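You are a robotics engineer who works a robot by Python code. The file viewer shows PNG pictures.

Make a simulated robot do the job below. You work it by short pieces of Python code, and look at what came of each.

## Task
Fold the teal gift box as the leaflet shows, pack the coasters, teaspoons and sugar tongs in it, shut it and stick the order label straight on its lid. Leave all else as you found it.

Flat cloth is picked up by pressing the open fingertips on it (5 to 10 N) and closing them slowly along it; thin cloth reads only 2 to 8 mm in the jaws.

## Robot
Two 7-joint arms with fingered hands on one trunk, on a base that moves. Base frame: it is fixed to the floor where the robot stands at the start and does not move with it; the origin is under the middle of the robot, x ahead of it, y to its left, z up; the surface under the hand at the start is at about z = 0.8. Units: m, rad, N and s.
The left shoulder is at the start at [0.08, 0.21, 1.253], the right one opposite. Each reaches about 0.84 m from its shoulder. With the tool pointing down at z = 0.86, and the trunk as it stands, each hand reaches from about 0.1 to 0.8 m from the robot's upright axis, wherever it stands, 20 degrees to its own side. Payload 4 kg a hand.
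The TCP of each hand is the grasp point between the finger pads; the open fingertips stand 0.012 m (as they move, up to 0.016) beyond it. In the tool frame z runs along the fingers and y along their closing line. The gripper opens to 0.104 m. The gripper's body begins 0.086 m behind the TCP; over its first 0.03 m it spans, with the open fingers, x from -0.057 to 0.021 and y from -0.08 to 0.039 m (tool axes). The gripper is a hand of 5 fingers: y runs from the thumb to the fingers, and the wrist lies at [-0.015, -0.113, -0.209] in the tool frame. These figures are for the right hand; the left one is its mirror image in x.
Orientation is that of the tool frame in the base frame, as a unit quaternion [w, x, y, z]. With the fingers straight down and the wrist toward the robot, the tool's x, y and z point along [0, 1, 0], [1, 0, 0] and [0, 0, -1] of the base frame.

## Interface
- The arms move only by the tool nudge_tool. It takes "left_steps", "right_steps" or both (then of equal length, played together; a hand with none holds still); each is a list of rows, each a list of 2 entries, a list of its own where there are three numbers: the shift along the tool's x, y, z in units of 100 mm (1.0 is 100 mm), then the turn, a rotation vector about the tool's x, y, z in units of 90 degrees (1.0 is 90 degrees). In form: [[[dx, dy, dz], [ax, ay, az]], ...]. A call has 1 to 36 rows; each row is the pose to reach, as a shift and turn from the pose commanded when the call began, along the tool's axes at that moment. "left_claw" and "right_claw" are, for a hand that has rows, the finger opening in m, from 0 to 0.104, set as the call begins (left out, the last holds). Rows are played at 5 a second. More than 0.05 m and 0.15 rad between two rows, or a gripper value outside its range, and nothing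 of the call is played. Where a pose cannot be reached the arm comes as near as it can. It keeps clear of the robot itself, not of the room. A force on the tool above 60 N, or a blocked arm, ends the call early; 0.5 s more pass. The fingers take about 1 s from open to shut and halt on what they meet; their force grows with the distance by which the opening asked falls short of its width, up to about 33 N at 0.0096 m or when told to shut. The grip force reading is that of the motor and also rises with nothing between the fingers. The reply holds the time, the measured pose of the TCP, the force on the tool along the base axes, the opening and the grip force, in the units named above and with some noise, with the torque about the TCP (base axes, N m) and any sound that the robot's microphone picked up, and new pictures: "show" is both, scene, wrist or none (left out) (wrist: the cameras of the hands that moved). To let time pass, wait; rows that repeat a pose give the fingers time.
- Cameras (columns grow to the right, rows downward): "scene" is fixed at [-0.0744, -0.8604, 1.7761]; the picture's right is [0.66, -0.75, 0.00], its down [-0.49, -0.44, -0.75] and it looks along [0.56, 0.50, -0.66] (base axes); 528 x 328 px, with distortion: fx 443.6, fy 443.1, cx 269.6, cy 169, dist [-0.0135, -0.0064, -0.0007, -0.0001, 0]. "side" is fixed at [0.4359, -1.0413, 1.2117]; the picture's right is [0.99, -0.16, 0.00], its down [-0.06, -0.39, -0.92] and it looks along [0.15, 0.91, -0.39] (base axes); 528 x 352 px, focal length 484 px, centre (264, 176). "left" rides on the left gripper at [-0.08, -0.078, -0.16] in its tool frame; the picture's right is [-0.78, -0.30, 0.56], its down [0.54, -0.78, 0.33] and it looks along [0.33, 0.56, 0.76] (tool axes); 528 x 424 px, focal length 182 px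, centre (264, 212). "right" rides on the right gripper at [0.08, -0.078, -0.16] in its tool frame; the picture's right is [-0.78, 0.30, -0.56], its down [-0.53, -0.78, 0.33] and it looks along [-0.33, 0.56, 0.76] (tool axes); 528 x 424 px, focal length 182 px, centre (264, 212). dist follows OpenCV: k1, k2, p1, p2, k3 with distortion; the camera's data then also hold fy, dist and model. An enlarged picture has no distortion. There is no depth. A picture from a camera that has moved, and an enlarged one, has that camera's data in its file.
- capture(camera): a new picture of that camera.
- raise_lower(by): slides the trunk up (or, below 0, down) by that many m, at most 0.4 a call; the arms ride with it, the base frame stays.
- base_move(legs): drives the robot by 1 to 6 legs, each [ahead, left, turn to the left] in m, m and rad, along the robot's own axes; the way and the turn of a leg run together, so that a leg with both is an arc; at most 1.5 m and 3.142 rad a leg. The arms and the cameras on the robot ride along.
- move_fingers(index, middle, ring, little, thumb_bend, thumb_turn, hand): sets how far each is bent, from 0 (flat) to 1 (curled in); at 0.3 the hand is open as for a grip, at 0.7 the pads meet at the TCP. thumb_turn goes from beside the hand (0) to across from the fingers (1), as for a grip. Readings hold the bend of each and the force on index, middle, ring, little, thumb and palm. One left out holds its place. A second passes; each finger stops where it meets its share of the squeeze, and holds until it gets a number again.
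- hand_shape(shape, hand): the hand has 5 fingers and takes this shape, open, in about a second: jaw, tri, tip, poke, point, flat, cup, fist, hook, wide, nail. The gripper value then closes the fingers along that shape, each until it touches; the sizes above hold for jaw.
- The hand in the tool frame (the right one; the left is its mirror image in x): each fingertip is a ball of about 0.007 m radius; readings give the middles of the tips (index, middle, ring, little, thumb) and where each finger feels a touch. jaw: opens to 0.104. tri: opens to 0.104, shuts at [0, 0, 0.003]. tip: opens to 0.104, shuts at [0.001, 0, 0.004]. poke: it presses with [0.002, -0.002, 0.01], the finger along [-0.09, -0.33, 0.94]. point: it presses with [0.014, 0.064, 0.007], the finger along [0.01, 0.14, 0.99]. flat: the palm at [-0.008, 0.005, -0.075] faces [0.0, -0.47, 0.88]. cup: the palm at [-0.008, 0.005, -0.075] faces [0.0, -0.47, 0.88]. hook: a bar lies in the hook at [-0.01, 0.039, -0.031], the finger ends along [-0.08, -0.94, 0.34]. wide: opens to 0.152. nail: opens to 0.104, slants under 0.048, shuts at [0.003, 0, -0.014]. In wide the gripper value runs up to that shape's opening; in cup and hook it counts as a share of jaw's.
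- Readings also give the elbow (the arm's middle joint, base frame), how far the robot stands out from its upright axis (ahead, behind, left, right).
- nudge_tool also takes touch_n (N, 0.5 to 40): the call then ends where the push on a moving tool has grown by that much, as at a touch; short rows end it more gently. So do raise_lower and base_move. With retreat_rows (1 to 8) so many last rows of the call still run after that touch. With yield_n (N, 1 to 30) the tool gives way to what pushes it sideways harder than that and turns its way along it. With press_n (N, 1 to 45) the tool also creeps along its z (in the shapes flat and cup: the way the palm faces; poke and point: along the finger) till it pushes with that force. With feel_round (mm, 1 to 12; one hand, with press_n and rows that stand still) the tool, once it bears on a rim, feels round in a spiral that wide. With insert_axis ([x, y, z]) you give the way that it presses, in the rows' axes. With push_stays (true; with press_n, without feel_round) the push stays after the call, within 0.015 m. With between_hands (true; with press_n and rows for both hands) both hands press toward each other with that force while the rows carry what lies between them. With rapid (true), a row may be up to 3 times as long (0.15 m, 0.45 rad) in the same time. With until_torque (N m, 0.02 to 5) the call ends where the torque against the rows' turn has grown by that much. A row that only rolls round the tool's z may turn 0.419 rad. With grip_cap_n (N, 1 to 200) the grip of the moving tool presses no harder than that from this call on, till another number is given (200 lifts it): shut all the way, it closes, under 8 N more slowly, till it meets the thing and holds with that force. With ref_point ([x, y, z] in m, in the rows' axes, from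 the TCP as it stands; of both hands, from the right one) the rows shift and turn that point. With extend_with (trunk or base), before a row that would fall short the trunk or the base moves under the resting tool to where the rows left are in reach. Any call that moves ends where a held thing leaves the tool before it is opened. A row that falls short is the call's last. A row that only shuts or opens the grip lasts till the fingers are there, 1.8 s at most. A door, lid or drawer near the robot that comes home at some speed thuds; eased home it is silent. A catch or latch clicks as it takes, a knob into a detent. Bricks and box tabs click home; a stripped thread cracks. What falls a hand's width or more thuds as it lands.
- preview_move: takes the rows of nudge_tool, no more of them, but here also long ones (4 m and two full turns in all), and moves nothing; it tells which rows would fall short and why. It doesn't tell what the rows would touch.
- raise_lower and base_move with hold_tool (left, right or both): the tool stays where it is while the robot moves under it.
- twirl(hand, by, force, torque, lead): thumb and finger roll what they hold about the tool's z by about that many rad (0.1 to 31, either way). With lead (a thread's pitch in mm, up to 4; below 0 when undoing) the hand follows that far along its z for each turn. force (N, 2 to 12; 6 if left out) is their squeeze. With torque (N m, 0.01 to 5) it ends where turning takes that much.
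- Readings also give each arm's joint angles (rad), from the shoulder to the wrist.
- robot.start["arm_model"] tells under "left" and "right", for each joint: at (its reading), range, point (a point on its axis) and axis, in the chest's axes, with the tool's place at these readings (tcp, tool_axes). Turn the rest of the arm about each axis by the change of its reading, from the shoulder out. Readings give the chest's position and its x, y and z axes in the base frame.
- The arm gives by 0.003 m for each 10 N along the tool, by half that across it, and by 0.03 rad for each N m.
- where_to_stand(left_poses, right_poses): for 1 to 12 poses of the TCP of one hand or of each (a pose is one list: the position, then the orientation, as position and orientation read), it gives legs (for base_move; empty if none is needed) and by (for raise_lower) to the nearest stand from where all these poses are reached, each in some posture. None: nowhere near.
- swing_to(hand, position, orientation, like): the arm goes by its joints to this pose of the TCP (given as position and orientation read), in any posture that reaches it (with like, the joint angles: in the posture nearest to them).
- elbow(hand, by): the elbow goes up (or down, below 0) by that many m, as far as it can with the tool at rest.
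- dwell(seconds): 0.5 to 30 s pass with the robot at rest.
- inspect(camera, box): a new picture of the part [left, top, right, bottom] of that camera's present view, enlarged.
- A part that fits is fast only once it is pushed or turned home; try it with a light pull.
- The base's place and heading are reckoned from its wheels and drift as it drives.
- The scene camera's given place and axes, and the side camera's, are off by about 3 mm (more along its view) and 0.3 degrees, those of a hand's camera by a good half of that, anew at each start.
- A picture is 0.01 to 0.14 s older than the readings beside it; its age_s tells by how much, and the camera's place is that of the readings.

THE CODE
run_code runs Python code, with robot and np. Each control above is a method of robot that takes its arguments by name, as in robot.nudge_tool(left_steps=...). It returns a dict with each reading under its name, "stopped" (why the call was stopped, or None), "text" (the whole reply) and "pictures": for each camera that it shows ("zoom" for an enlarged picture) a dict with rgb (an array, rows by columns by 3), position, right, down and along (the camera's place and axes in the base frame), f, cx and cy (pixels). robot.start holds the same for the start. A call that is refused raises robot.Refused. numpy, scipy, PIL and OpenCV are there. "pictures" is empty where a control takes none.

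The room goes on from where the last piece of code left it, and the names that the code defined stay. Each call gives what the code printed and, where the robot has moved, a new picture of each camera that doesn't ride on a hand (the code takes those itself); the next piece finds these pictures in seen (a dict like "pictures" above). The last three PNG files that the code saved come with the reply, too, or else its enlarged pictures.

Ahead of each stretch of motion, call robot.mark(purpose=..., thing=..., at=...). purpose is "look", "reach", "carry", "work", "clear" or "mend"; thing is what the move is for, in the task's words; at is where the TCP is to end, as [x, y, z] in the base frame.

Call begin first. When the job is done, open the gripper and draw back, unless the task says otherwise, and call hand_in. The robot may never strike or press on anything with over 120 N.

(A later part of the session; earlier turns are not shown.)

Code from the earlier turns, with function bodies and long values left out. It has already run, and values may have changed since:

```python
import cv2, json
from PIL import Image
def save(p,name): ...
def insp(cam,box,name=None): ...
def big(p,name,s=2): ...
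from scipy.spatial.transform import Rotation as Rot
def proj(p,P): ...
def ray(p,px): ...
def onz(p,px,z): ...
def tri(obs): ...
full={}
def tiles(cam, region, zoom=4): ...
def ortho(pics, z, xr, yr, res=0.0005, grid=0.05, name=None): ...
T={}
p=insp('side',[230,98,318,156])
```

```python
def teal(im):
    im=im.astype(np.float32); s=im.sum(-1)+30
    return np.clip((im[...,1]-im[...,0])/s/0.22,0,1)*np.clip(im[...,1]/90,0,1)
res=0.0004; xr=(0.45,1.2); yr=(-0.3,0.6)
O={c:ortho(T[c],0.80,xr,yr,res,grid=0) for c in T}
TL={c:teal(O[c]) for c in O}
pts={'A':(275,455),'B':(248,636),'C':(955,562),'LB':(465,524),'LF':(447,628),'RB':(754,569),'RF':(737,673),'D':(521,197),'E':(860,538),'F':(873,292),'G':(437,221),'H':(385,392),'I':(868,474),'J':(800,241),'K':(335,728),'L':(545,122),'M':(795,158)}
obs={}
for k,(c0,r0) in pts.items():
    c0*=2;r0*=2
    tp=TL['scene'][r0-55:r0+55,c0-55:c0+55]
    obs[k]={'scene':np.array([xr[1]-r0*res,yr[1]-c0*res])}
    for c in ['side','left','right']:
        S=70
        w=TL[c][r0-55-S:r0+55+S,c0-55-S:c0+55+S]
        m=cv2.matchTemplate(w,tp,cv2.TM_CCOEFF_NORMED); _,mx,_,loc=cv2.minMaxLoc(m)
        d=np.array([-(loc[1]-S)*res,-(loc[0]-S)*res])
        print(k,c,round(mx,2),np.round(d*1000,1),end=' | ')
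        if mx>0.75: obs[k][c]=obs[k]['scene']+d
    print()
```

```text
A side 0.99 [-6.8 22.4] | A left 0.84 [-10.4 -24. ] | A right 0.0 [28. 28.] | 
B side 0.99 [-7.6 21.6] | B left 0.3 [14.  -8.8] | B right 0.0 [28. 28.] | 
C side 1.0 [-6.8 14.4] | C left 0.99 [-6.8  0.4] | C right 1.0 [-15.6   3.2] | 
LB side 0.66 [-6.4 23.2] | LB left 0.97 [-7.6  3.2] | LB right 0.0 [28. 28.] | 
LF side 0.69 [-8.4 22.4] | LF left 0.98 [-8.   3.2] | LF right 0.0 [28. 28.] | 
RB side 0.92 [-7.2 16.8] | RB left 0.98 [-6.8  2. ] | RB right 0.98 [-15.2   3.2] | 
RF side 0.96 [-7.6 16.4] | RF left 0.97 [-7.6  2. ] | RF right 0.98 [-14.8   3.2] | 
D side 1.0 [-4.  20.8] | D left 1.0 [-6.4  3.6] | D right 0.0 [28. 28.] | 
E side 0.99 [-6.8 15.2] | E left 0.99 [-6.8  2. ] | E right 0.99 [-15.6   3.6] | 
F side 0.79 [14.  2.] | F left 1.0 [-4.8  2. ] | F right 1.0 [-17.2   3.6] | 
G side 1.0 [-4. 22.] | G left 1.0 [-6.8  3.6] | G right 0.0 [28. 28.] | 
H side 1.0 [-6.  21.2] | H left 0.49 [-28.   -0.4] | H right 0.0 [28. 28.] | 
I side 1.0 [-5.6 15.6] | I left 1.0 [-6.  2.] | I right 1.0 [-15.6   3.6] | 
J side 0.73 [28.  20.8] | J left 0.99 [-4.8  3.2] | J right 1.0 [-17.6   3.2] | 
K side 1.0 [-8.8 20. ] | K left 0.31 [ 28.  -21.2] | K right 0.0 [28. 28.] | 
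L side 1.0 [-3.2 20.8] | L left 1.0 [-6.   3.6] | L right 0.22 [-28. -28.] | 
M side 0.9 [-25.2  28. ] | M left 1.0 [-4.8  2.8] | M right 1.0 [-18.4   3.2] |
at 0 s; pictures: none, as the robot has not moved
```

```python
from scipy.optimize import least_squares
bad=[('A','left'),('F','side'),('J','side'),('M','side')]
for k,c in bad: obs[k].pop(c,None)
cams=['scene','side','left','right']
def corr(p,dv):
    q=dict(p); R=Rot.from_rotvec(dv[3:6]).as_matrix()
    q['position']=np.asarray(p['position'])+dv[:3]
    for a in ['right','down','along']: q[a]=R@np.asarray(p[a])
    return q
PX={k:{c:proj(full[c],[*v,0.8])[0] for c,v in obs[k].items()} for k in obs}
keys=list(obs)
sig={'scene':(0.003,0.0052),'side':(0.003,0.0052),'left':(0.002,0.004),'right':(0.002,0.004)}
def fun(x):
    r=[]; z=x[0]; dv={c:x[1+6*i:7+6*i] for i,c in enumerate(cams)}
    P=x[25:].reshape(-1,2)
    for c in cams:
        r+=list(dv[c][:3]/sig[c][0])+list(dv[c][3:]/sig[c][1])
    for i,k in enumerate(keys):
        for c in PX[k]:
            r+=list((proj(corr(full[c],dv[c]),[*P[i],z])[0]-PX[k][c])/0.15)
    return np.array(r)
x0=np.r_[0.8,np.zeros(24),np.array([obs[k]['scene'] for k in keys]).ravel()]
s=least_squares(fun,x0); x=s.x
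cov=np.linalg.inv(s.jac.T@s.jac); sd=np.sqrt(np.diag(cov))
print('z',x[0],sd[0],'cost',s.cost,len(s.fun))
DV={c:x[1+6*i:7+6*i] for i,c in enumerate(cams)}
for c in cams: print(c,np.round(DV[c]*1000,1))
print(np.round(sd[25:29]*1000,1))
zb=x[0]
# box frame
PP={k:x[25:].reshape(-1,2)[i] for i,k in enumerate(keys)}
ctr=(PP['LB']+PP['LF']+PP['RB']+PP['RF'])/4
v=(PP['LB']+PP['LF']-PP['RB']-PP['RF']); ang=np.arctan2(v[1],v[0])-np.pi/2
print(ctr,np.degrees(ang))
def ortho2(pics,org,ang,z,ur,vr,res=0.0005,grid=0.02,name=None,gain=1.35):
    us=np.arange(ur[1],ur[0],-res); vs=np.arange(vr[1],vr[0],-res)
    U,V=np.meshgrid(us,vs,indexing='ij'); ca,sa=np.cos(ang),np.sin(ang)
    P=np.stack([org[0]+ca*U.ravel()-sa*V.ravel(),org[1]+sa*U.ravel()+ca*V.ravel(),np.full(U.size,z)],-1)
    out=np.zeros((len(us),len(vs),3),np.float32); best=np.zeros(U.shape)
    for p in pics:
        uv=proj(p,P).reshape(*U.shape,2).astype(np.float32)
        zc=((P-np.asarray(p['position']))@np.asarray(p['along'])).reshape(U.shape)
        H,W=p['rgb'].shape[:2]
        m=np.minimum(np.minimum(uv[...,0],W-1-uv[...,0]),np.minimum(uv[...,1],H-1-uv[...,1]))*(zc>0)
        im=cv2.remap(np.asarray(p['rgb']).astype(np.float32),uv[...,0],uv[...,1],cv2.INTER_CUBIC)
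        sel=m>best; out[sel]=im[sel]; best[sel]=m[sel]
    out=np.clip(out*gain,0,255).astype(np.uint8).copy()
    if grid:
        for u in np.arange(np.ceil(ur[0]/grid)*grid,ur[1],grid):
            r=int(round((ur[1]-u)/res)); cv2.putText(out,'%d'%round(u*1000),(2,r+4),0,0.38,(255,255,0),1)
            for vv in np.arange(np.ceil(vr[0]/grid)*grid,vr[1],grid):
                c=int(round((vr[1]-vv)/res)); cv2.drawMarker(out,(c,r),(255,255,0),cv2.MARKER_CROSS,3,1)
        for vv in np.arange(np.ceil(vr[0]/grid)*grid,vr[1],grid):
            c=int(round((vr[1]-vv)/res)); cv2.putText(out,'%d'%round(vv*1000),(c-14,12),0,0.38,(255,255,0),1)
    if name: Image.fromarray(out).save(name)
    return out
TC={c:[corr(p,DV[c]) for p in T[c]] for c in T}
_=ortho2(TC['scene'],ctr,ang,zb,(-0.17,0.40),(-0.30,0.30),0.0005,name='a.png')
_=ortho2(TC['left'],ctr,ang,zb,(-0.17,0.25),(-0.30,0.05),0.0004,name='b.png')
```

```text
z 0.8020674776140365 0.0018728133250317362 cost 8.09478166735028 124
scene [-3.9  1.6 -0.2  1.   1.7  3.5]
side [ 0.5 -0.3 -1.4 -1.   1.7  0.2]
left [-1.3  0.2 -0.6  1.7  1.7 -0.3]
right [ 2.9 -0.8  1.3 -0.5 -2.9  1.1]
[2.6 3.2 2.3 3.2]
[0.70996369 0.12213687] -8.723337173832993
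at 0 s; pictures: a.png, b.png
```

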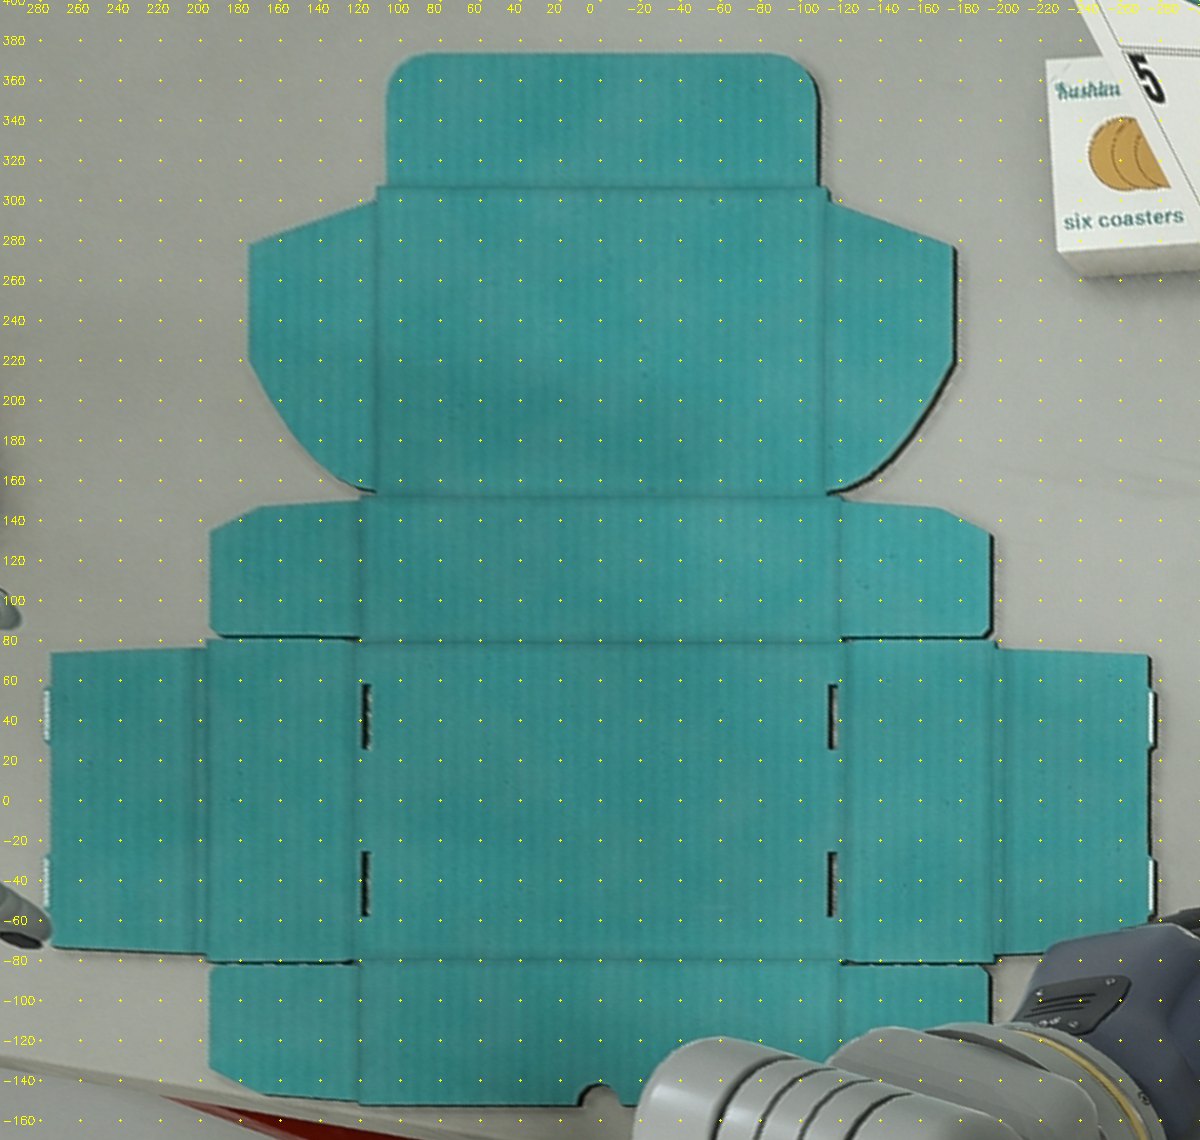

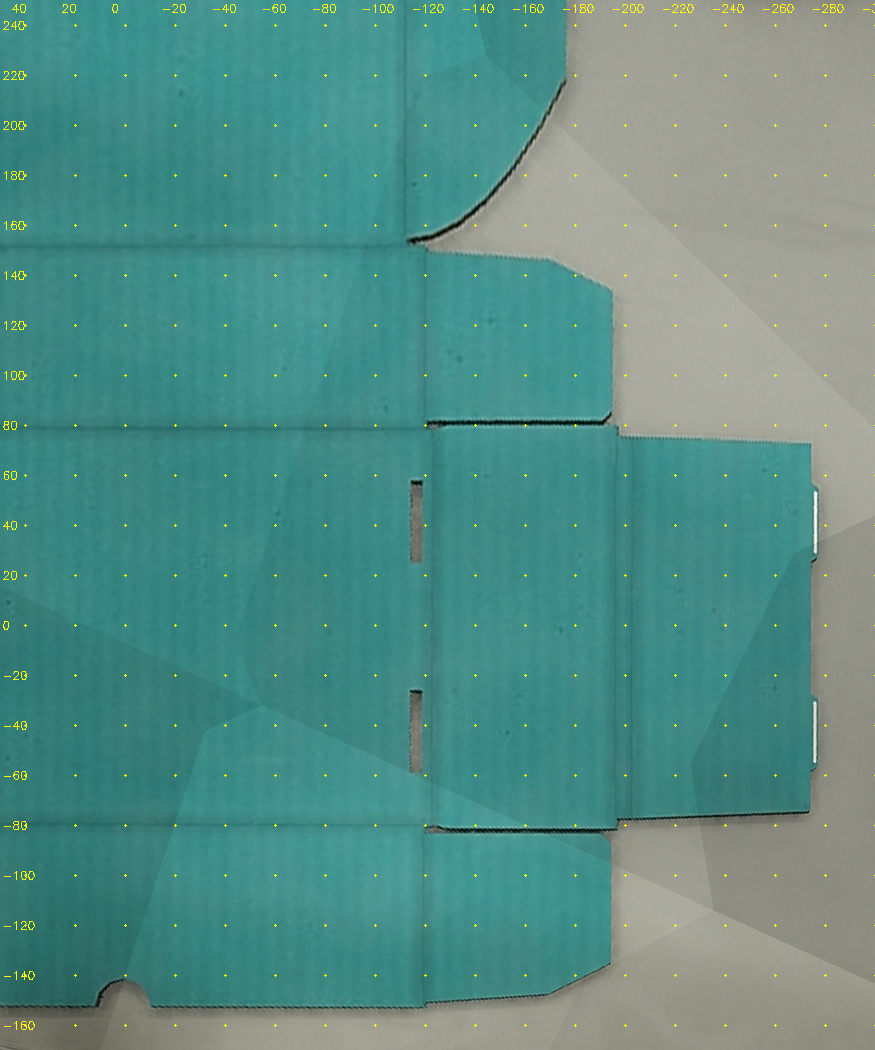

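```python
FC={c:corr(full[c],DV[c]) for c in cams}
_=ortho([FC['left']],0.0,(-0.3,1.3),(-0.9,1.1),0.002,grid=0.1,name='a.png')
_=ortho([FC['scene']],0.0,(-0.3,1.3),(-0.9,1.1),0.002,grid=0.1,name='b.png')
big(full['scene'],'c.png')
```

```text
at 0 s; pictures: a.png, b.png, c.png
```

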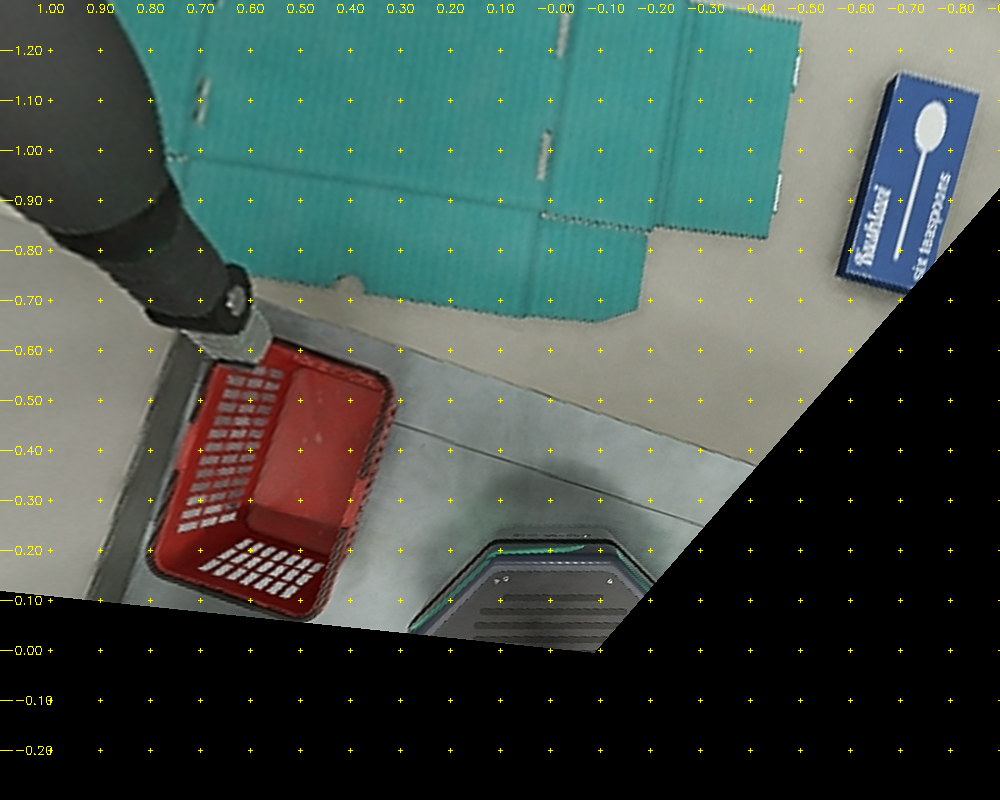

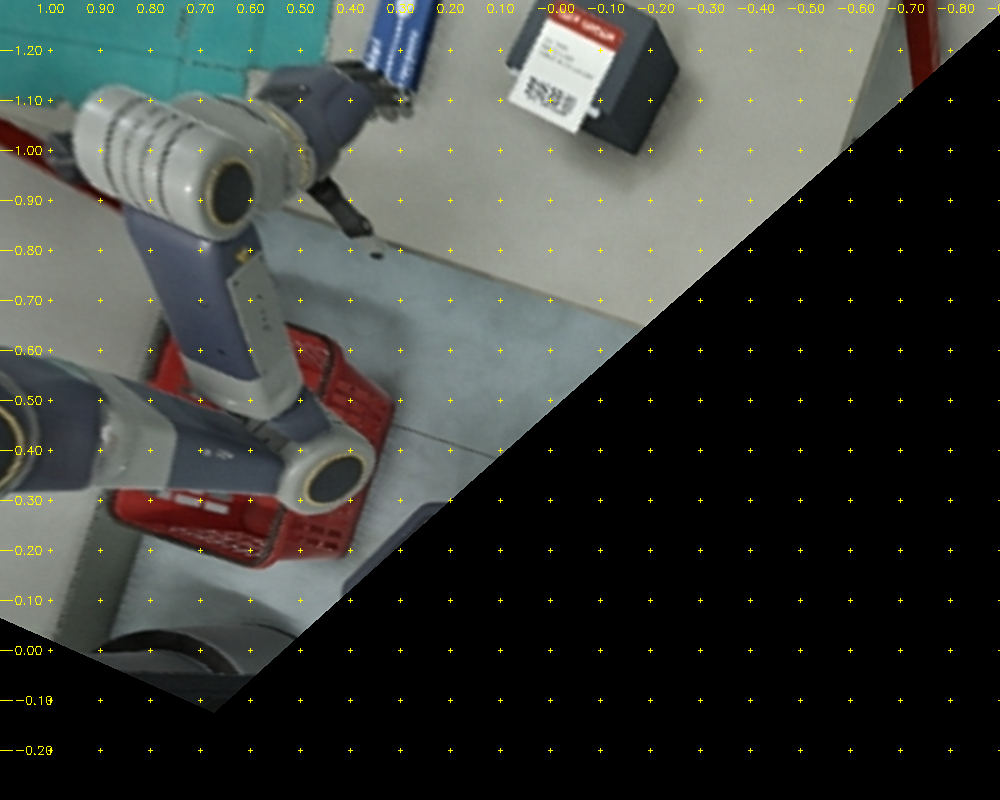

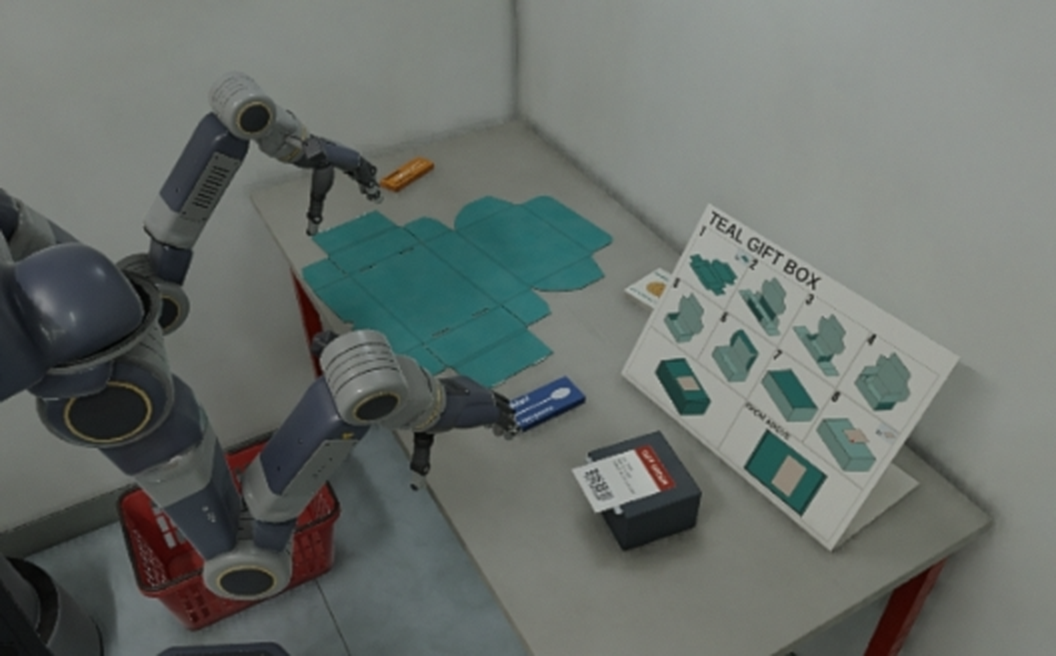

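```python
import time
p=insp('side',[30,0,230,134]); big(p,'a.png'); pR=p
p=insp('side',[190,0,290,66]); big(p,'b.png')
p=insp('left',[190,160,330,330]); big(p,'c.png')
```

```text
at 0 s; pictures: a.png, b.png, c.png
```

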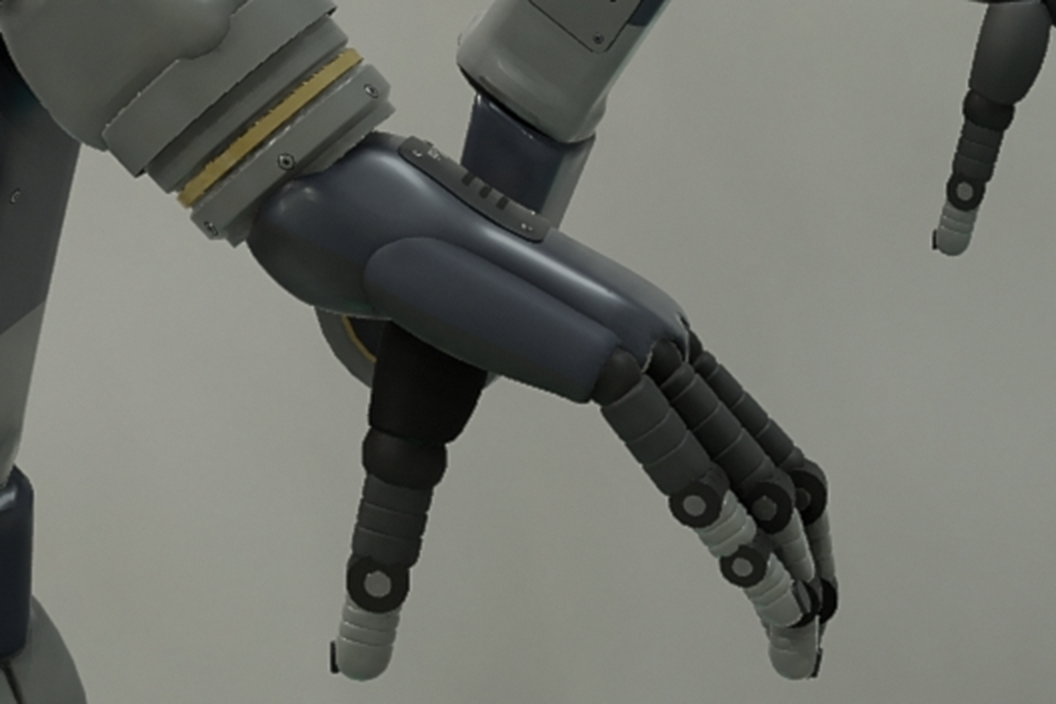

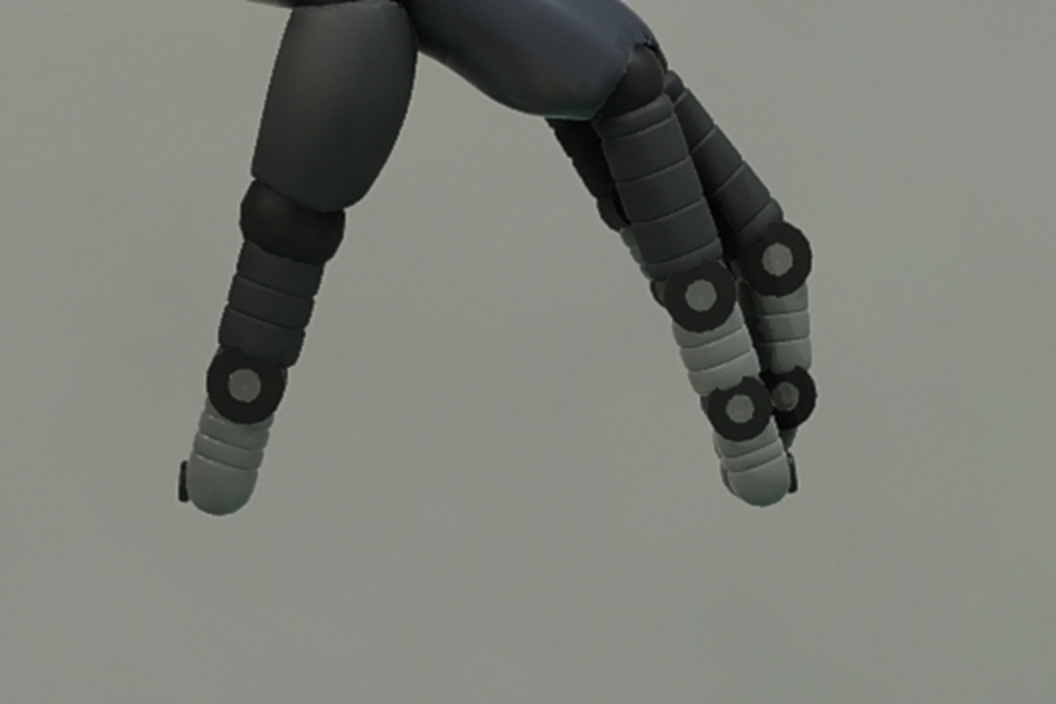

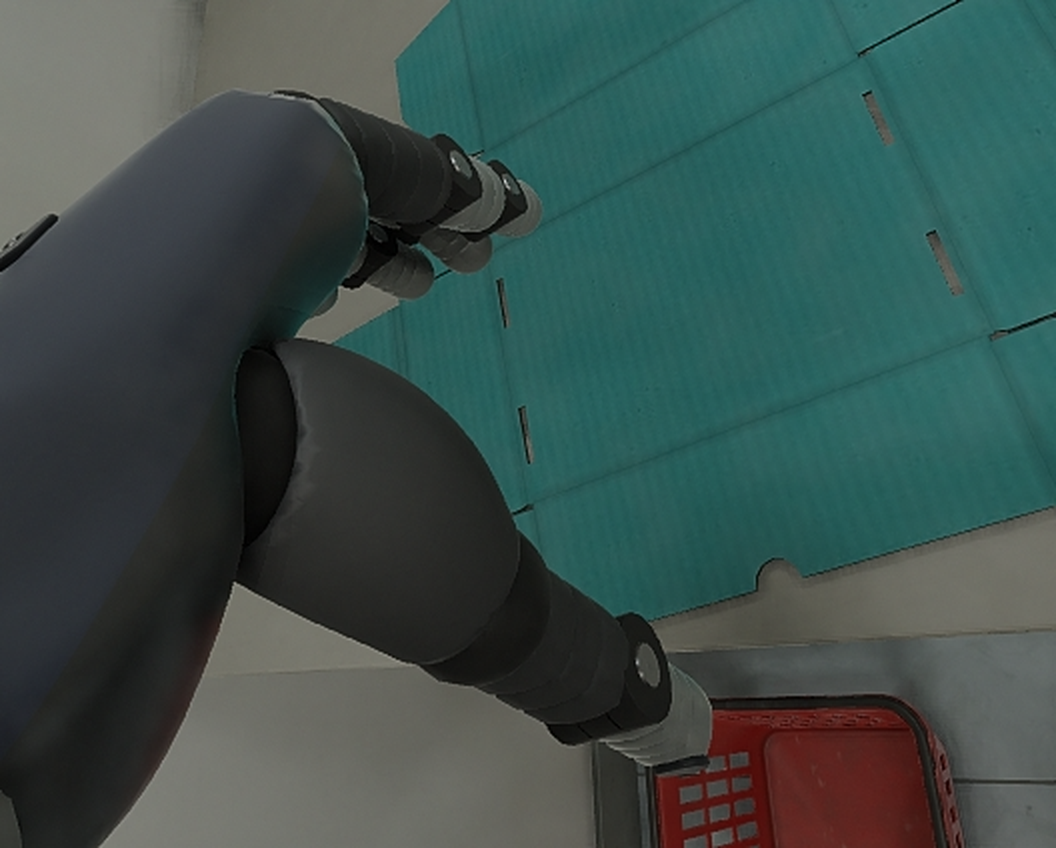

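```python
S0=robot.start
def qR(q): return Rot.from_quat([q[1],q[2],q[3],q[0]]).as_matrix()
def Rq(R):
    q=Rot.from_matrix(R).as_quat(); return [q[3],q[0],q[1],q[2]]
def plane_view(pics,org,ex,ey,xr,yr,res=0.0003,grid=0.02,name=None,gain=1.4):
    xs=np.arange(xr[0],xr[1],res); ys=np.arange(yr[0],yr[1],res)
    Y,X=np.meshgrid(ys,xs,indexing='ij')
    P=np.asarray(org)+X.reshape(-1,1)*np.asarray(ex)+Y.reshape(-1,1)*np.asarray(ey)
    out=np.zeros((*X.shape,3),np.float32); best=np.zeros(X.shape)
    for p in pics:
        uv=proj(p,P).reshape(*X.shape,2).astype(np.float32)
        zc=((P-np.asarray(p['position']))@np.asarray(p['along'])).reshape(X.shape)
        H,W=p['rgb'].shape[:2]
        m=np.minimum(np.minimum(uv[...,0],W-1-uv[...,0]),np.minimum(uv[...,1],H-1-uv[...,1]))*(zc>0)
        im=cv2.remap(np.asarray(p['rgb']).astype(np.float32),uv[...,0],uv[...,1],cv2.INTER_CUBIC)
        sel=m>best; out[sel]=im[sel]; best[sel]=m[sel]
    out=np.clip(out*gain,0,255).astype(np.uint8).copy()
    if grid:
        for y in np.arange(np.ceil(yr[0]/grid)*grid,yr[1],grid):
            r=int(round((y-yr[0])/res)); cv2.putText(out,'%d'%round(y*1000),(2,r+4),0,0.4,(255,255,0),1)
            for x in np.arange(np.ceil(xr[0]/grid)*grid,xr[1],grid):
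                cv2.drawMarker(out,(int(round((x-xr[0])/res)),r),(255,255,0),cv2.MARKER_CROSS,4,1)
        for x in np.arange(np.ceil(xr[0]/grid)*grid,xr[1],grid):
            cv2.putText(out,'%d'%round(x*1000),(int(round((x-xr[0])/res))-12,12),0,0.4,(255,255,0),1)
    if name: Image.fromarray(out).save(name)
    return out
RR=qR(S0['right_orientation']); PR=np.array(S0['right_position'])
RL=qR(S0['left_orientation']); PL=np.array(S0['left_position'])
ps=[corr(p,DV['side']) for p in tiles('side',[0,0,290,150],4)]
_=plane_view(ps,PR+RR[:,0]*(-0.012),RR[:,1],RR[:,2],(-0.2,0.1),(-0.24,0.03),name='a.png')
_=plane_view(ps,PL+RL[:,0]*(-0.004),RL[:,1],RL[:,2],(-0.1,0.1),(-0.12,0.03),0.0002,grid=0.01,name='b.png')
p=insp('scene',[95,30,205,125]); big(p,'c.png')
```

```text
at 0 s; pictures: a.png, b.png, c.png
```

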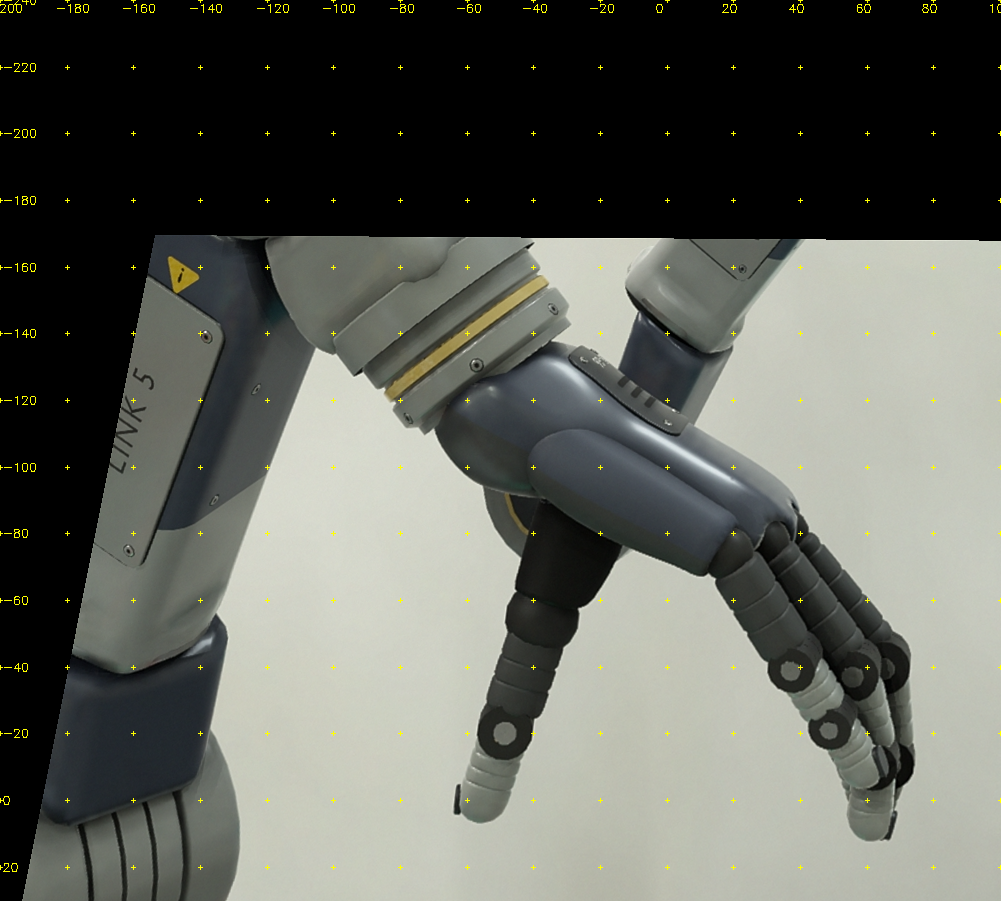

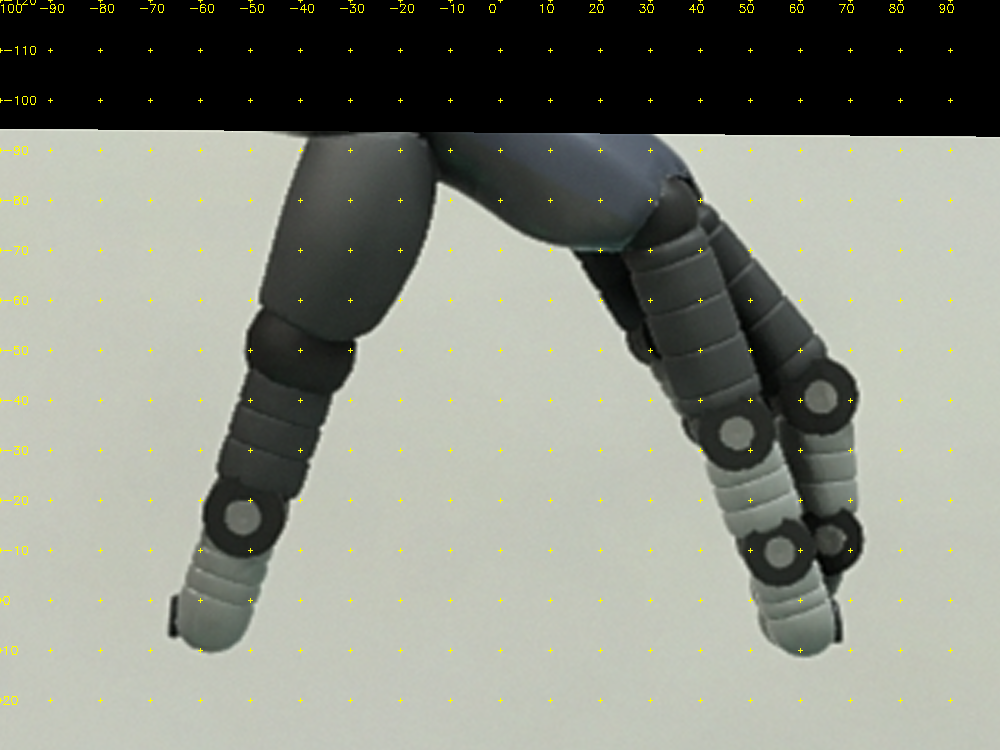

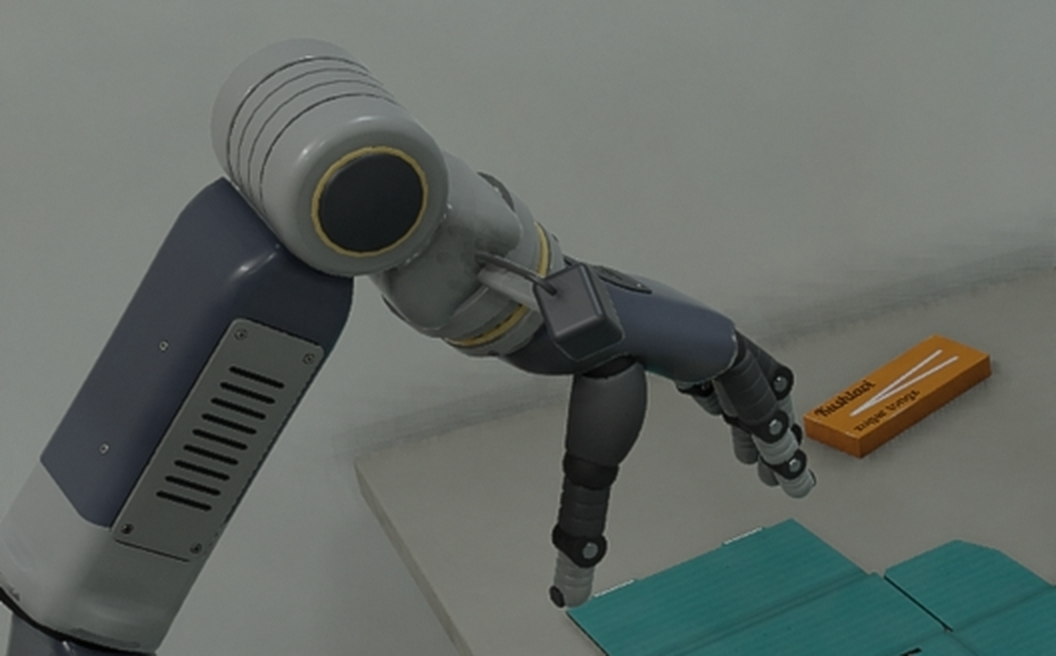

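```python
TA=np.radians(-17.5)
_=ortho2(TC['scene'],(0,0),TA,0.7996,(0.40,1.20),(-0.60,0.85),0.0012,grid=0.05,name='a.png')
TC['right']=[corr(p,DV['right']) for p in tiles('right',[0,0,528,424],2)]
TC['left']=[corr(p,DV['left']) for p in tiles('left',[150,0,528,424],2)]
_=ortho2(TC['left'],(0,0),TA,0.22,(-0.10,0.60),(-0.30,0.85),0.0012,grid=0.05,name='b.png')
_=ortho2(TC['scene']+[FC['scene']],(0,0),TA,0.22,(-0.10,0.60),(-0.30,0.85),0.0012,grid=0.05,name='c.png')
```

```text
at 0 s; pictures: a.png, b.png, c.png
```

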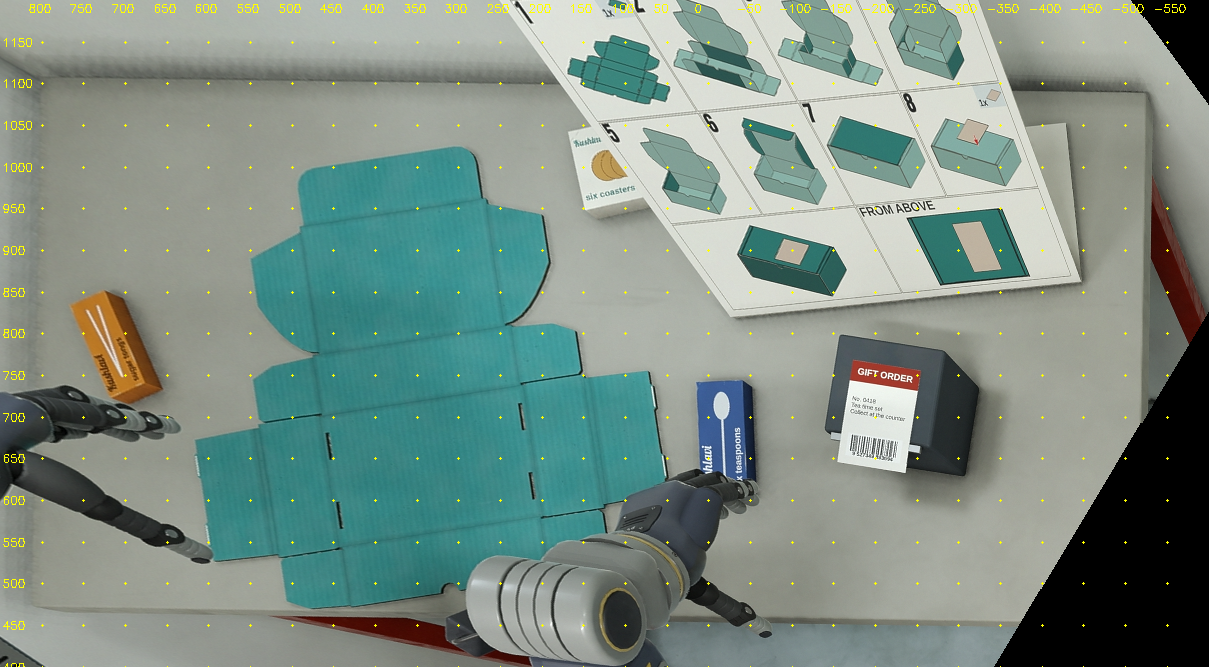

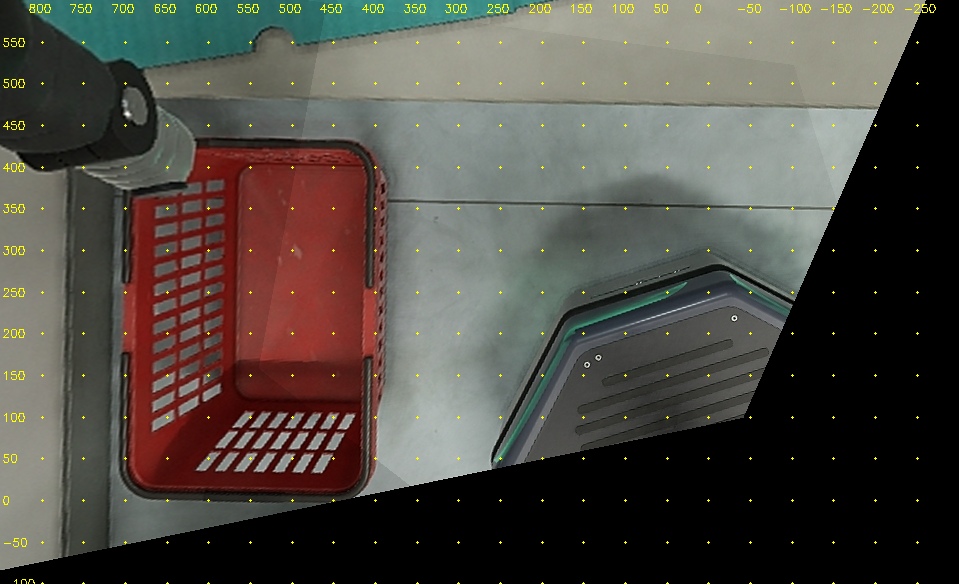

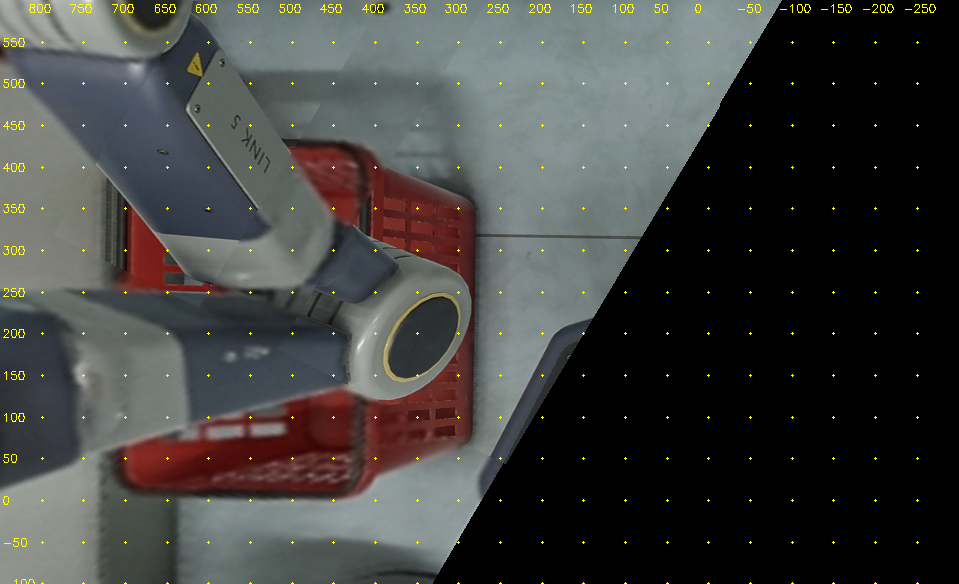

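```python
lib=r'''
import numpy as np, cv2
from scipy.spatial.transform import Rotation as Rot, Slerp
from scipy.optimize import least_squares
def rotv(v): return Rot.from_rotvec(v).as_matrix()
def Rz(a): return rotv([0,0,a])
def rod(ax,t):
    x,y,z=ax; c,s=np.cos(t),np.sin(t); C=1-c
    return np.array([[c+x*x*C,x*y*C-z*s,x*z*C+y*s],[y*x*C+z*s,c+y*y*C,y*z*C-x*s],[z*x*C-y*s,z*y*C+x*s,c+z*z*C]])
class Arm:
    def __init__(s,m):
        s.at=np.array(m['at']); s.rng=np.array(m['range']); s.pt=np.array(m['point']); a=np.array(m['axis']); s.ax=a/np.linalg.norm(a,axis=1)[:,None]
        s.tcp=np.array(m['tcp']); A=np.array(m['tool_axes']).T; u,_,vt=np.linalg.svd(A); s.R0=u@vt
    def fk(s,q):
        R=np.eye(3); t=np.zeros(3); pts=[]; axs=[]
        for i in range(7):
            pts.append(R@s.pt[i]+t); axs.append(R@s.ax[i])
            Ri=rod(s.ax[i],q[i]-s.at[i]); t=t+R@(s.pt[i]-Ri@s.pt[i]); R=R@Ri
        return R@s.tcp+t,R@s.R0,np.array(pts),np.array(axs)
    def ik(s,p,R,q0,it=60,center=0.0):
        q=np.array(q0,float); mid=s.rng.mean(1); half=(s.rng[:,1]-s.rng[:,0])/2
        for k in range(it):
            pp,RR,pts,axs=s.fk(q)
            e=np.r_[p-pp,0.25*Rot.from_matrix(R@RR.T).as_rotvec()]
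            J=np.vstack([np.cross(axs,pp-pts).T,0.25*axs.T])
            Jp=J.T@np.linalg.inv(J@J.T+1e-4*np.eye(6))
            dq=Jp@e
            if center and k<it-8:
                g=-((q-mid)/half)**5; dq+=center*(np.eye(7)-Jp@J)@g
            n=np.abs(dq).max()
            if n>0.3: dq*=0.3/n
            q=np.clip(q+dq,s.rng[:,0]+0.02,s.rng[:,1]-0.02)
            if not center and np.linalg.norm(e)<2e-4: break
        pp,RR,pts,axs=s.fk(q)
        err=np.linalg.norm(p-pp)+0.25*np.linalg.norm(Rot.from_matrix(R@RR.T).as_rotvec())
        return q,err,pts
    def margin(s,q): return np.minimum(q-s.rng[:,0],s.rng[:,1]-q)
RDOWN=np.array([[0,1,0],[1,0,0],[0,0,-1.]]).T
def ori(yaw=0,pitch=0,roll=0):
    # yaw about z (deg, tool y heading), pitch>0 lifts the finger side, roll>0 lifts the hand's left side
    return Rz(np.radians(yaw))@rotv([0,-np.radians(pitch),0])@rotv([np.radians(roll),0,0])@RDOWN
'''
open('lib1.py','w').write(lib); exec(lib)
ARM={h:Arm(S0['arm_model'][h]) for h in ['left','right']}
for h in ARM:
    p,R,pts,axs=ARM[h].fk(np.array(S0[h+'_joint angles'])); print(p+np.array(S0['chest position']),S0[h+'_position'], np.linalg.norm(pts[3]-pts[1]),np.linalg.norm(pts[5]-pts[3]))
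# table edge from the left camera and scene
_=ortho2([p for p in TC['left']],ctr,np.radians(-18.2),0.7996,(-0.22,-0.12),(-0.45,0.15),0.0005,grid=0.02,name='a.png')
_=ortho2(TC['scene'],ctr,np.radians(-18.2),0.7996,(-0.24,-0.10),(-0.8,0.5),0.001,grid=0.05,name='b.png')
_=ortho2([corr(p,DV['side']) for p in T['side']],ctr,np.radians(-18.2),0.7996,(-0.24,-0.10),(-0.8,0.5),0.001,grid=0.05,name='c.png')
```

```text
[0.55541584 0.09590014 1.053246  ] [0.5565, 0.0951, 1.0516] 0.3006879787781545 0.3006714151527449
[ 0.36300667 -0.33184028  1.00605139] [0.3644, -0.3327, 1.0032] 0.30063768821837616 0.30063805729264087
at 0 s; pictures: a.png, b.png, c.png
```

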